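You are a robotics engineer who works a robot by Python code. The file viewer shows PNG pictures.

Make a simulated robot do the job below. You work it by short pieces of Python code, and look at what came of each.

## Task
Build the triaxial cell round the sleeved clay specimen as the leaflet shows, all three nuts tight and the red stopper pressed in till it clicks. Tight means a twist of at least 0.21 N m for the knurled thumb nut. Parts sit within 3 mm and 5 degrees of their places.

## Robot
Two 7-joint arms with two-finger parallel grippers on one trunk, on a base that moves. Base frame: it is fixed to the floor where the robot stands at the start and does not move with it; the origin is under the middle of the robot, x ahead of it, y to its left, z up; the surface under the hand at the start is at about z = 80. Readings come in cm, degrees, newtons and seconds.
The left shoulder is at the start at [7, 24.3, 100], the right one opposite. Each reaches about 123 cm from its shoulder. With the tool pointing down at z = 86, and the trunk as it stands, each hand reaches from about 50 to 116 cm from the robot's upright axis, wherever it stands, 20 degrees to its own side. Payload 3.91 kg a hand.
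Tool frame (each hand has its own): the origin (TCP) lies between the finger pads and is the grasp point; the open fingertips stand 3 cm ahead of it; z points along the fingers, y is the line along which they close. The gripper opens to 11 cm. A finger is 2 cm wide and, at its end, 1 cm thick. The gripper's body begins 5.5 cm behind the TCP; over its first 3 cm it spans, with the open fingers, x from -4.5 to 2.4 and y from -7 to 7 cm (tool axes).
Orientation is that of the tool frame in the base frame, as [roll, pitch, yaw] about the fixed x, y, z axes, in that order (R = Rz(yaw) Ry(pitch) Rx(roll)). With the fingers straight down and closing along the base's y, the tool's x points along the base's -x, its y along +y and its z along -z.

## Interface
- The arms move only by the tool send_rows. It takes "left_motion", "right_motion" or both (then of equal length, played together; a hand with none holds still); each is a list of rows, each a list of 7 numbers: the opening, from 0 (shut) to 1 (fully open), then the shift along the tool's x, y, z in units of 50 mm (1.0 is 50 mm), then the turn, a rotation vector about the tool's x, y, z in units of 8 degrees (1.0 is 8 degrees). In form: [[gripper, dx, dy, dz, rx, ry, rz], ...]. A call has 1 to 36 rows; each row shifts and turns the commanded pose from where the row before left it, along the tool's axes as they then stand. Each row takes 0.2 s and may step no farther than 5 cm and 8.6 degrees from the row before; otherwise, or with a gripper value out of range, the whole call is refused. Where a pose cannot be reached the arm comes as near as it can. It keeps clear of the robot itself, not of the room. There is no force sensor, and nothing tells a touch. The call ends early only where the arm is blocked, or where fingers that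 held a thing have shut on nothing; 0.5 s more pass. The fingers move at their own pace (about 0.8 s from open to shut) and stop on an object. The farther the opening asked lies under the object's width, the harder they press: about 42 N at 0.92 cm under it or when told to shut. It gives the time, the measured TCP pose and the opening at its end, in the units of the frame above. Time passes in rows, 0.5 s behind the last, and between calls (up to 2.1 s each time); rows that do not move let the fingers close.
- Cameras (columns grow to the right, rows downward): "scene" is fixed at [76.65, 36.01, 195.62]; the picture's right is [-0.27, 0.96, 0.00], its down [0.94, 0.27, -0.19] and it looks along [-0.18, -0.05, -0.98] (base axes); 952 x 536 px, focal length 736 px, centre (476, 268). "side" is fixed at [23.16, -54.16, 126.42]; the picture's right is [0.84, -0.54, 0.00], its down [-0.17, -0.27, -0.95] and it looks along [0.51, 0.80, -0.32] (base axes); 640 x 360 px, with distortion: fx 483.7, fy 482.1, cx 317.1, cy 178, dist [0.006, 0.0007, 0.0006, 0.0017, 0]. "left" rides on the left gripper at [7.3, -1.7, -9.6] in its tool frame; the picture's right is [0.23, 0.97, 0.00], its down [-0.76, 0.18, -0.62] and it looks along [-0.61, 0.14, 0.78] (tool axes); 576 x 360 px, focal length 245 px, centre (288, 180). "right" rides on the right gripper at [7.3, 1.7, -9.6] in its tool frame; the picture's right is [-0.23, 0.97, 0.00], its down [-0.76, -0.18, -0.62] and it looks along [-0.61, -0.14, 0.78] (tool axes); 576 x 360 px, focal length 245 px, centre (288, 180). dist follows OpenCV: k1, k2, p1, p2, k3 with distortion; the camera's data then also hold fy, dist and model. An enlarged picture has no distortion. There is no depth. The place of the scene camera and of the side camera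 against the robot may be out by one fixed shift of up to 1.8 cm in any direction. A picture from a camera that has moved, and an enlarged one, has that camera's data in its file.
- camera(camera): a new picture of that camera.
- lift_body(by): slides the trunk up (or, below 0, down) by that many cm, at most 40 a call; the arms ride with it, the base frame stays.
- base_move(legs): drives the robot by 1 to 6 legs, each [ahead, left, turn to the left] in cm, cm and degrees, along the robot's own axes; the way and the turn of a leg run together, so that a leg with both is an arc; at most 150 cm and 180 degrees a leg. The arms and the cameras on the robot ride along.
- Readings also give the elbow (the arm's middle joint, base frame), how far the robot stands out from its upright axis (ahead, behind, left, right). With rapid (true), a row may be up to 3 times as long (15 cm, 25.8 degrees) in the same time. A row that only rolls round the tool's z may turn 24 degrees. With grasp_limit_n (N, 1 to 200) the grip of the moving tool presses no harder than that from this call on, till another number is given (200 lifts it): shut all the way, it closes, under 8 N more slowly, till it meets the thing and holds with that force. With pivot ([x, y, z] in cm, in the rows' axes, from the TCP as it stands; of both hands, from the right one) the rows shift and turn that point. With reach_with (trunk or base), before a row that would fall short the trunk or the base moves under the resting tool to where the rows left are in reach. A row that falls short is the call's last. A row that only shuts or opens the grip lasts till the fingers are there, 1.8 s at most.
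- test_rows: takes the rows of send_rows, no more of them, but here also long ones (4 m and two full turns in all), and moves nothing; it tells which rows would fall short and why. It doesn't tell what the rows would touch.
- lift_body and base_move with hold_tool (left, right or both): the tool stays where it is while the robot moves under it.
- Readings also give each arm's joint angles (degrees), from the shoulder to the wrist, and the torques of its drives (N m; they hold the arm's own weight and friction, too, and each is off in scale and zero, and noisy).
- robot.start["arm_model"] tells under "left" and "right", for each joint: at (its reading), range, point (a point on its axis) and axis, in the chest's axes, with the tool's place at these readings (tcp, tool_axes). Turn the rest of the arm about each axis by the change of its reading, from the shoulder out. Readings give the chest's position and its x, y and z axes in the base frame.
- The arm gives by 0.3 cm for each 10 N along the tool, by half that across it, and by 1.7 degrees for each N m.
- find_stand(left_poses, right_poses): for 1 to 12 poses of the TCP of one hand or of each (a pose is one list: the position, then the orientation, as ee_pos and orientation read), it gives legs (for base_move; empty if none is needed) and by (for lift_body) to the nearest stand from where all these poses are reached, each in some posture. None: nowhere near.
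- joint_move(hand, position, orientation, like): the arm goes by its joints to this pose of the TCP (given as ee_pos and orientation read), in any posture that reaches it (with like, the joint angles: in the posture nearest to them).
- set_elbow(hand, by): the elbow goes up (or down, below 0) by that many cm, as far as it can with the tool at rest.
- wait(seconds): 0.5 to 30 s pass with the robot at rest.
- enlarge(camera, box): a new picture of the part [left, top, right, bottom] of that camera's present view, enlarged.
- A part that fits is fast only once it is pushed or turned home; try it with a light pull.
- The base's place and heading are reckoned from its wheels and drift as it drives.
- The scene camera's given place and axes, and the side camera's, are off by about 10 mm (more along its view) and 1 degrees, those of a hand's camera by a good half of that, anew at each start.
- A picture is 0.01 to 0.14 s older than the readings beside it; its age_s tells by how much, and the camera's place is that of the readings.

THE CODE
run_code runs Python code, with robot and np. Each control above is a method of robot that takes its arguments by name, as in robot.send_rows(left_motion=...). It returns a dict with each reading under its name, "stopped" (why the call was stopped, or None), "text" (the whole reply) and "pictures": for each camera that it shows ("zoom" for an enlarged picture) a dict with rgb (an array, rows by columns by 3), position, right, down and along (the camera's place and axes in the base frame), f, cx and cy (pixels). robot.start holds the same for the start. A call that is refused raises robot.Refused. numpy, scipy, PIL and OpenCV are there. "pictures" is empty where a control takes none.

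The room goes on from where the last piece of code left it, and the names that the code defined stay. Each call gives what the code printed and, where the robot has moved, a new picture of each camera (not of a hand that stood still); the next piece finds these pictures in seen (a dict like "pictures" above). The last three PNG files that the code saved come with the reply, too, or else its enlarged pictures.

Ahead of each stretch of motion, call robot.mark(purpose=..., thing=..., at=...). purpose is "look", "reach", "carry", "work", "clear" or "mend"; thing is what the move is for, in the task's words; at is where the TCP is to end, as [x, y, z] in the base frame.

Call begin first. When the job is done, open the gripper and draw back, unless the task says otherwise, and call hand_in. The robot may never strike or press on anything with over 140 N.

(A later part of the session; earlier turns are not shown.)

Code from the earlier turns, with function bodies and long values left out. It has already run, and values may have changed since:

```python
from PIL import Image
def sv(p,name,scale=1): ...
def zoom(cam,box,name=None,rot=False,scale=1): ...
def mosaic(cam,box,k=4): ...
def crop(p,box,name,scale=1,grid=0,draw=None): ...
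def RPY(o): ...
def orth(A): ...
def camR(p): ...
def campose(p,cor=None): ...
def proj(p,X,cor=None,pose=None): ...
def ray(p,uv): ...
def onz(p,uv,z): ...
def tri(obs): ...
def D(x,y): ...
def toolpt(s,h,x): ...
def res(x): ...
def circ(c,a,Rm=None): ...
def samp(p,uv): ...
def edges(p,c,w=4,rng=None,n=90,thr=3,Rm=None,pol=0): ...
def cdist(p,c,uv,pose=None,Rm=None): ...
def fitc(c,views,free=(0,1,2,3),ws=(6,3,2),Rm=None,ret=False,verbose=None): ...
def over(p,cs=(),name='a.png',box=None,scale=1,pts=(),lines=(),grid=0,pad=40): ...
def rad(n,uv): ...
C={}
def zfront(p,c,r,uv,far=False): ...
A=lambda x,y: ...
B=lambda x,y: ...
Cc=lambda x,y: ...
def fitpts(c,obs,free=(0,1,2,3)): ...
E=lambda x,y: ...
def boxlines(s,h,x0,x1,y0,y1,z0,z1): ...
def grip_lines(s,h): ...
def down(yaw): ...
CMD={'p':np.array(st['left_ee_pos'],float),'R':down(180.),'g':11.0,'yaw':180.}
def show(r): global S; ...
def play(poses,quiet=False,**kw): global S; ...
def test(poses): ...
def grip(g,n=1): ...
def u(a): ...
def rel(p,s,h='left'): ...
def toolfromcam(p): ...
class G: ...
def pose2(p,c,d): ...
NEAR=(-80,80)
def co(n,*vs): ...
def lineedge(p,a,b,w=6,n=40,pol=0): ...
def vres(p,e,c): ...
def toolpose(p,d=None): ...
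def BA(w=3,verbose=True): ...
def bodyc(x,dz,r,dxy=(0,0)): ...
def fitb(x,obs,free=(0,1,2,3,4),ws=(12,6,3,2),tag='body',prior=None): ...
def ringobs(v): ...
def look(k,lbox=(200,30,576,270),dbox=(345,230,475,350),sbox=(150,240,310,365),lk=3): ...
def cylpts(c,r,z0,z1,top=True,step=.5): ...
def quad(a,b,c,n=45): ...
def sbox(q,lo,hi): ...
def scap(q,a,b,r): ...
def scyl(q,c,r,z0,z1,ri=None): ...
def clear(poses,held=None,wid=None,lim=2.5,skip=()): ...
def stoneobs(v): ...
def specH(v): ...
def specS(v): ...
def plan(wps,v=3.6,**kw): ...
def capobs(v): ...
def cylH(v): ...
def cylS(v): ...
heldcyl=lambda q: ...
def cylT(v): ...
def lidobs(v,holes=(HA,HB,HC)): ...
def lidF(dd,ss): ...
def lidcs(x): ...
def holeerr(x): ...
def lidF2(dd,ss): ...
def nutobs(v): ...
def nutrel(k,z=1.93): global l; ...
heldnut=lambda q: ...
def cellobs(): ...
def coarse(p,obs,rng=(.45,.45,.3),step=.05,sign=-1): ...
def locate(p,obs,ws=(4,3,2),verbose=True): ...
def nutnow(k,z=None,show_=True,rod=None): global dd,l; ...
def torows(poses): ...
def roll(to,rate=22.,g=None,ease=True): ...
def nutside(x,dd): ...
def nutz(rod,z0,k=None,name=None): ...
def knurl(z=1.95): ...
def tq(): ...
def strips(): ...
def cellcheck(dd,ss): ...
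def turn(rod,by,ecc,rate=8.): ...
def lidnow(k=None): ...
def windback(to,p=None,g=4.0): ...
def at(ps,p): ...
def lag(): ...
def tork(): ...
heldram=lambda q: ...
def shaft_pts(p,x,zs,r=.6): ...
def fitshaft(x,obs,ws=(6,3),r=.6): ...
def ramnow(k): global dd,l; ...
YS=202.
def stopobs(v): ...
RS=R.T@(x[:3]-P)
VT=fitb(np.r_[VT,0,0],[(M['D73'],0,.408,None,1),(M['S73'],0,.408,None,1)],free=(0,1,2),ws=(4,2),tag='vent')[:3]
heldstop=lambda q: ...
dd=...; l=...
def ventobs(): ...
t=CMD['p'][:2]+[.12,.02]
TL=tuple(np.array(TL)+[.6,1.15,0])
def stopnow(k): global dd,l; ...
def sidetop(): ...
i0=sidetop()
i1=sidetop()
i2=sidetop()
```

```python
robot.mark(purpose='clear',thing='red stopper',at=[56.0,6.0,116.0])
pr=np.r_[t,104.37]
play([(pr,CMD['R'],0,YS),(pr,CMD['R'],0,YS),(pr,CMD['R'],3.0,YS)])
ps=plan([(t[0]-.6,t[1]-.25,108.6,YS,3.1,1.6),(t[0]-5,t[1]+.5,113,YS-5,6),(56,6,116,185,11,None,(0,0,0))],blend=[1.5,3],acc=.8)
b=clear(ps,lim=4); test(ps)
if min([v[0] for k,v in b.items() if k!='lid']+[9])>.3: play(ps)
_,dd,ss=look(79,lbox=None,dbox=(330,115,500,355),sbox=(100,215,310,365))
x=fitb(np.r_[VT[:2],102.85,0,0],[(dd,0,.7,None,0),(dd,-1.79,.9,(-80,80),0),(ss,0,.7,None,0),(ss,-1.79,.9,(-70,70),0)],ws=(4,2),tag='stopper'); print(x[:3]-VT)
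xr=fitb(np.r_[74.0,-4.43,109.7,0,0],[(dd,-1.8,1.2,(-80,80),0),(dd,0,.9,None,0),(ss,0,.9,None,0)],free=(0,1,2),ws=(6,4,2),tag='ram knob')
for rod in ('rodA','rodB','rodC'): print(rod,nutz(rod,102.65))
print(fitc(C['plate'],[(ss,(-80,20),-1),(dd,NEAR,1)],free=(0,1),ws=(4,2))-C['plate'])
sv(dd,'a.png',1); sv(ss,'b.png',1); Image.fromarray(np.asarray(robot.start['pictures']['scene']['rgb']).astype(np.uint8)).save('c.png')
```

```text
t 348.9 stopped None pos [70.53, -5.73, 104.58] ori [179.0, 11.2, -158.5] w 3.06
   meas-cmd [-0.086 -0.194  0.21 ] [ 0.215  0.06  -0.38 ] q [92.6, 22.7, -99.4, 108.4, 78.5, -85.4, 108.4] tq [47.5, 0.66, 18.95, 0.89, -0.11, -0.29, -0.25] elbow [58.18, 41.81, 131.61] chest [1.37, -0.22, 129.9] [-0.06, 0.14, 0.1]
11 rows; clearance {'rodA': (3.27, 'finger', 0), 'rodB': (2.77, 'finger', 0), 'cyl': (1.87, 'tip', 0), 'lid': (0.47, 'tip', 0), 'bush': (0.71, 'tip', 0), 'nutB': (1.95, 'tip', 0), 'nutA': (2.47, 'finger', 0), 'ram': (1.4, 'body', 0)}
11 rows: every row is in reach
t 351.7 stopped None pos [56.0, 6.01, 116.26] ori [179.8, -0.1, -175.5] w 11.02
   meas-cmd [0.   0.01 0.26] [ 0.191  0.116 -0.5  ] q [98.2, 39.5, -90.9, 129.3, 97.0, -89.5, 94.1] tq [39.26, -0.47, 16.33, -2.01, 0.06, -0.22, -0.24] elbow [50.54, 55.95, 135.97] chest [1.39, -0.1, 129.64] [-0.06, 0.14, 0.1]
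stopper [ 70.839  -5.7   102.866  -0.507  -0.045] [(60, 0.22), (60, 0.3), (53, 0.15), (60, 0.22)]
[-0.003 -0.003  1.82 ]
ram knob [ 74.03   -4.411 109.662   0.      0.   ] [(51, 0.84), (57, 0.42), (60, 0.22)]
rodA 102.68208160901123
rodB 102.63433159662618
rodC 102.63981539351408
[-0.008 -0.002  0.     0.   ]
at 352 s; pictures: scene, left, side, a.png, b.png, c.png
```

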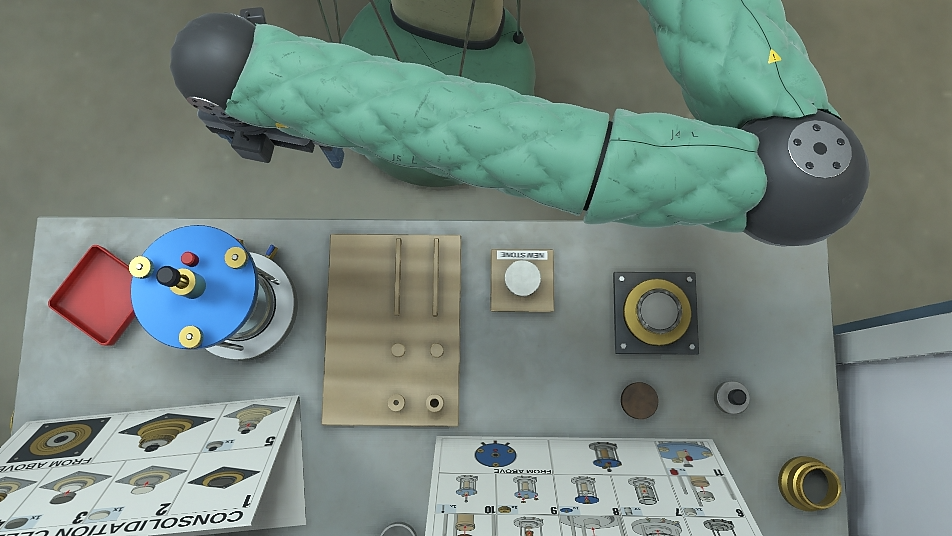

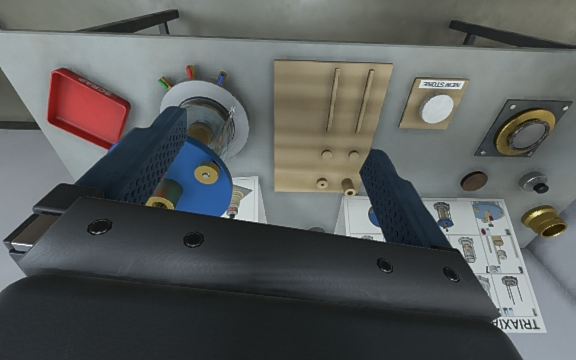

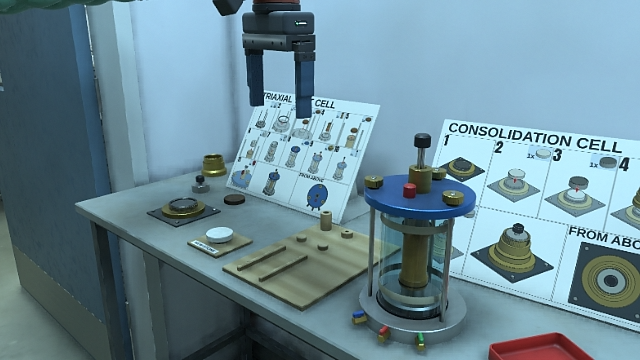

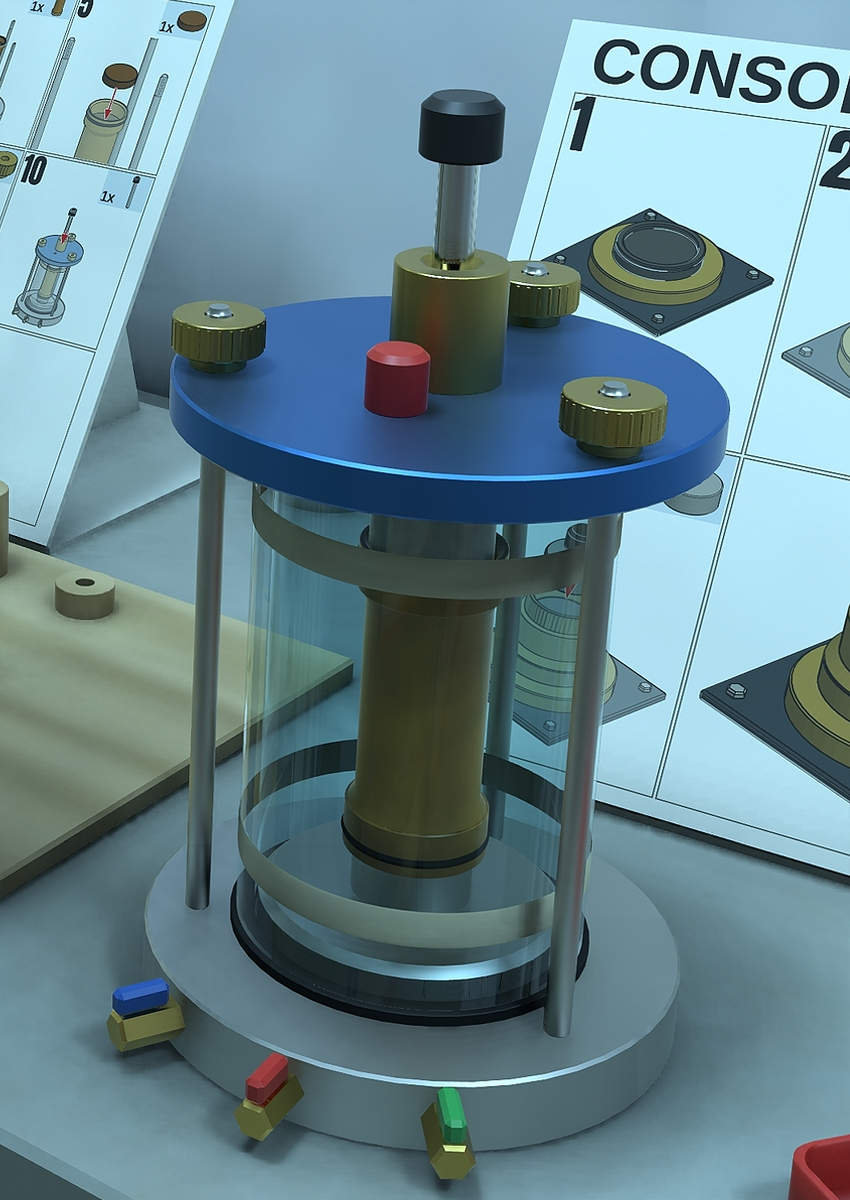

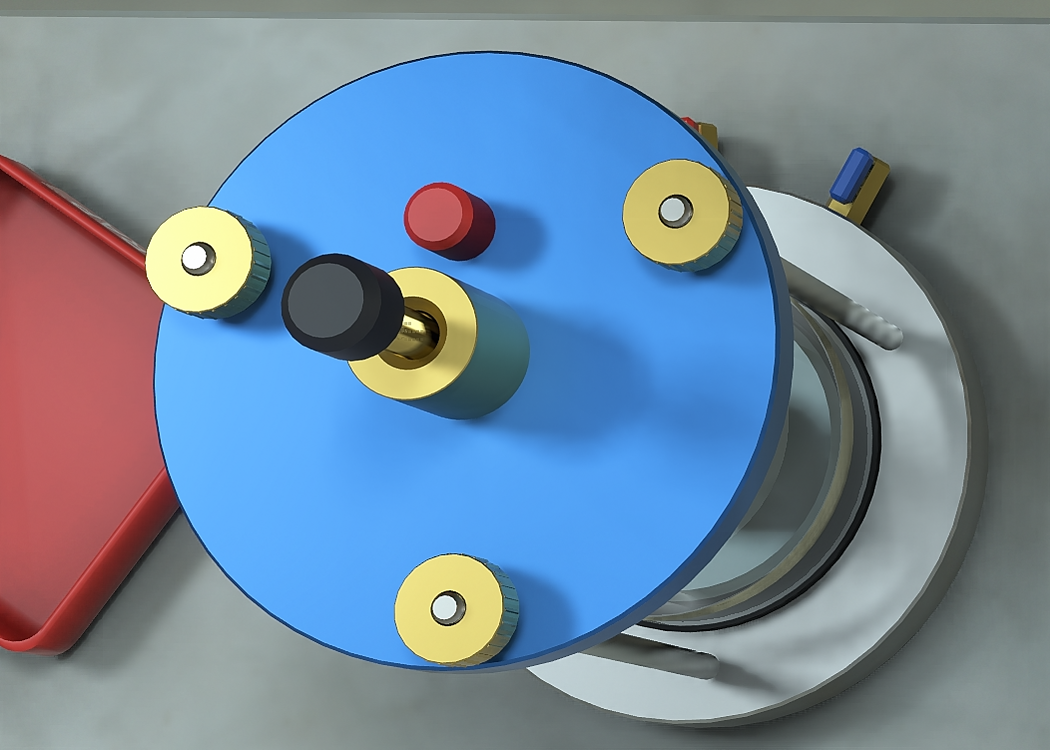

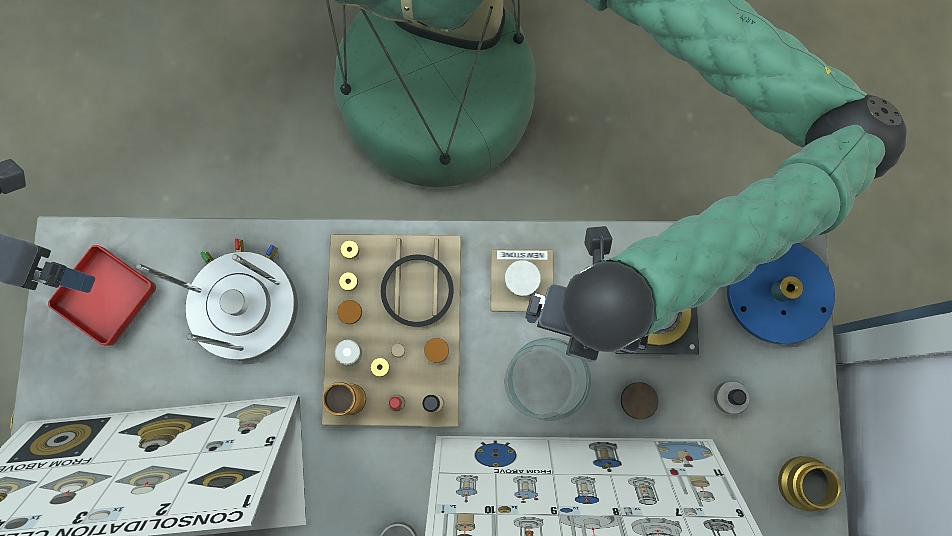

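```python
lf=mosaic('side',(220,85,385,230),6); sv(lf,'a.png',1.4)
```

```text
at 352 s; pictures: a.png
```

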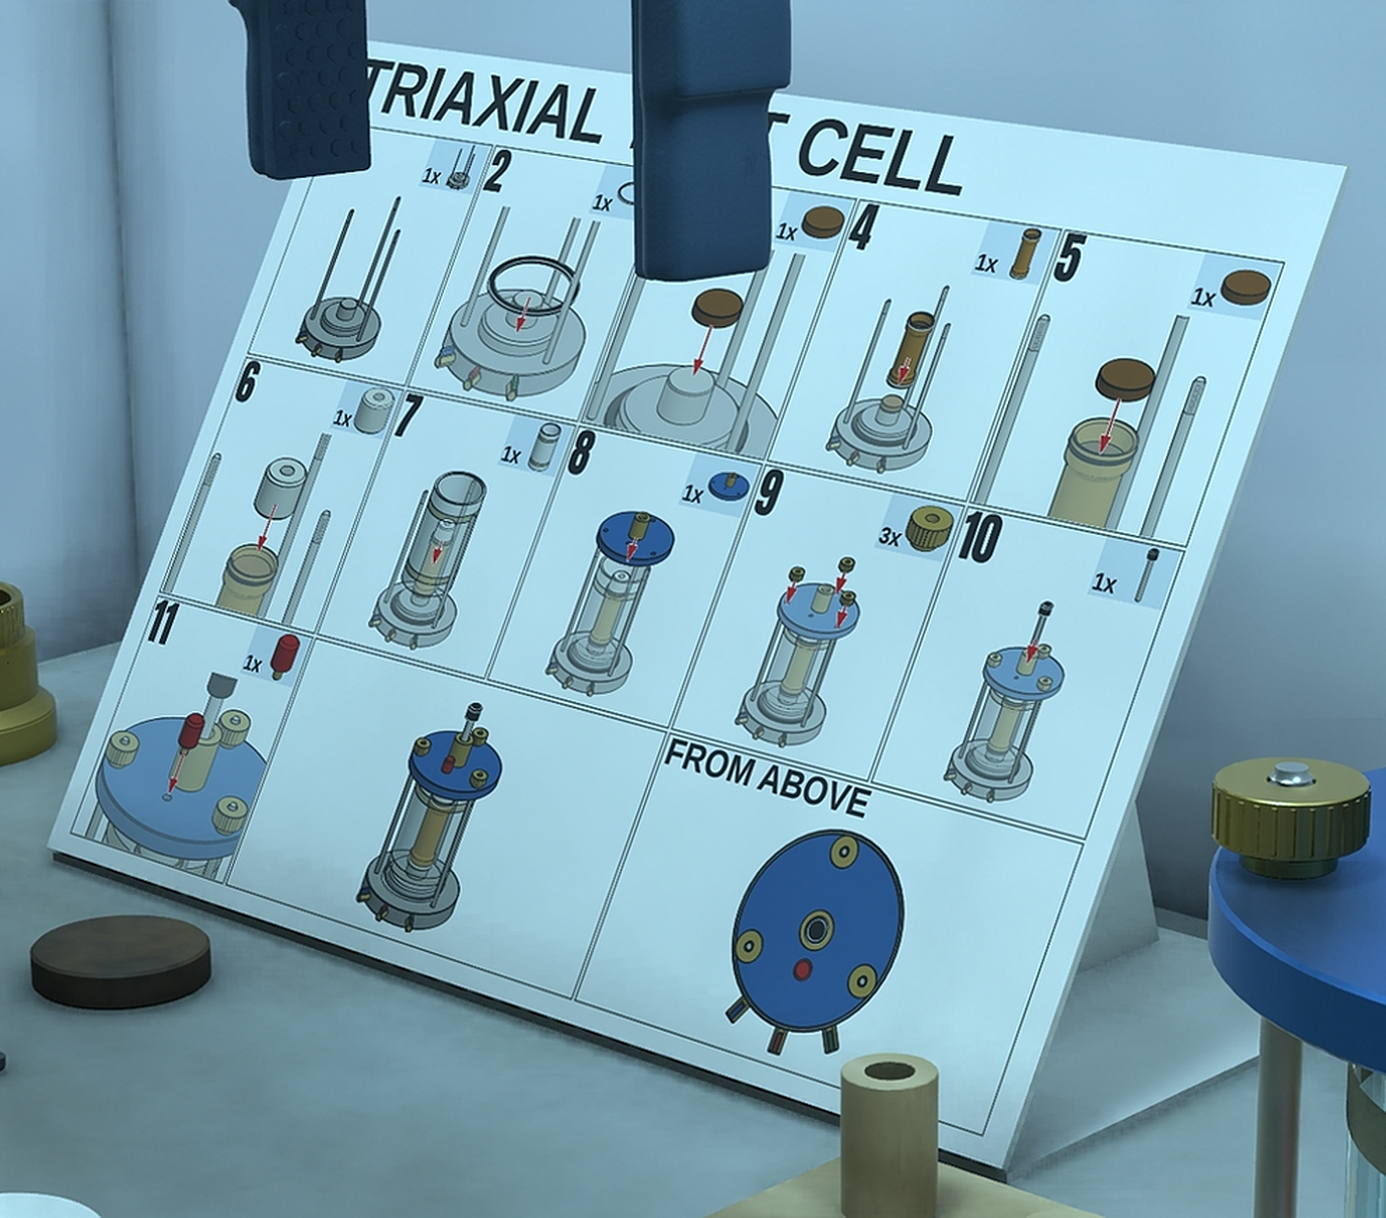

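Request:
hand_in()

```text
Handed in.
```

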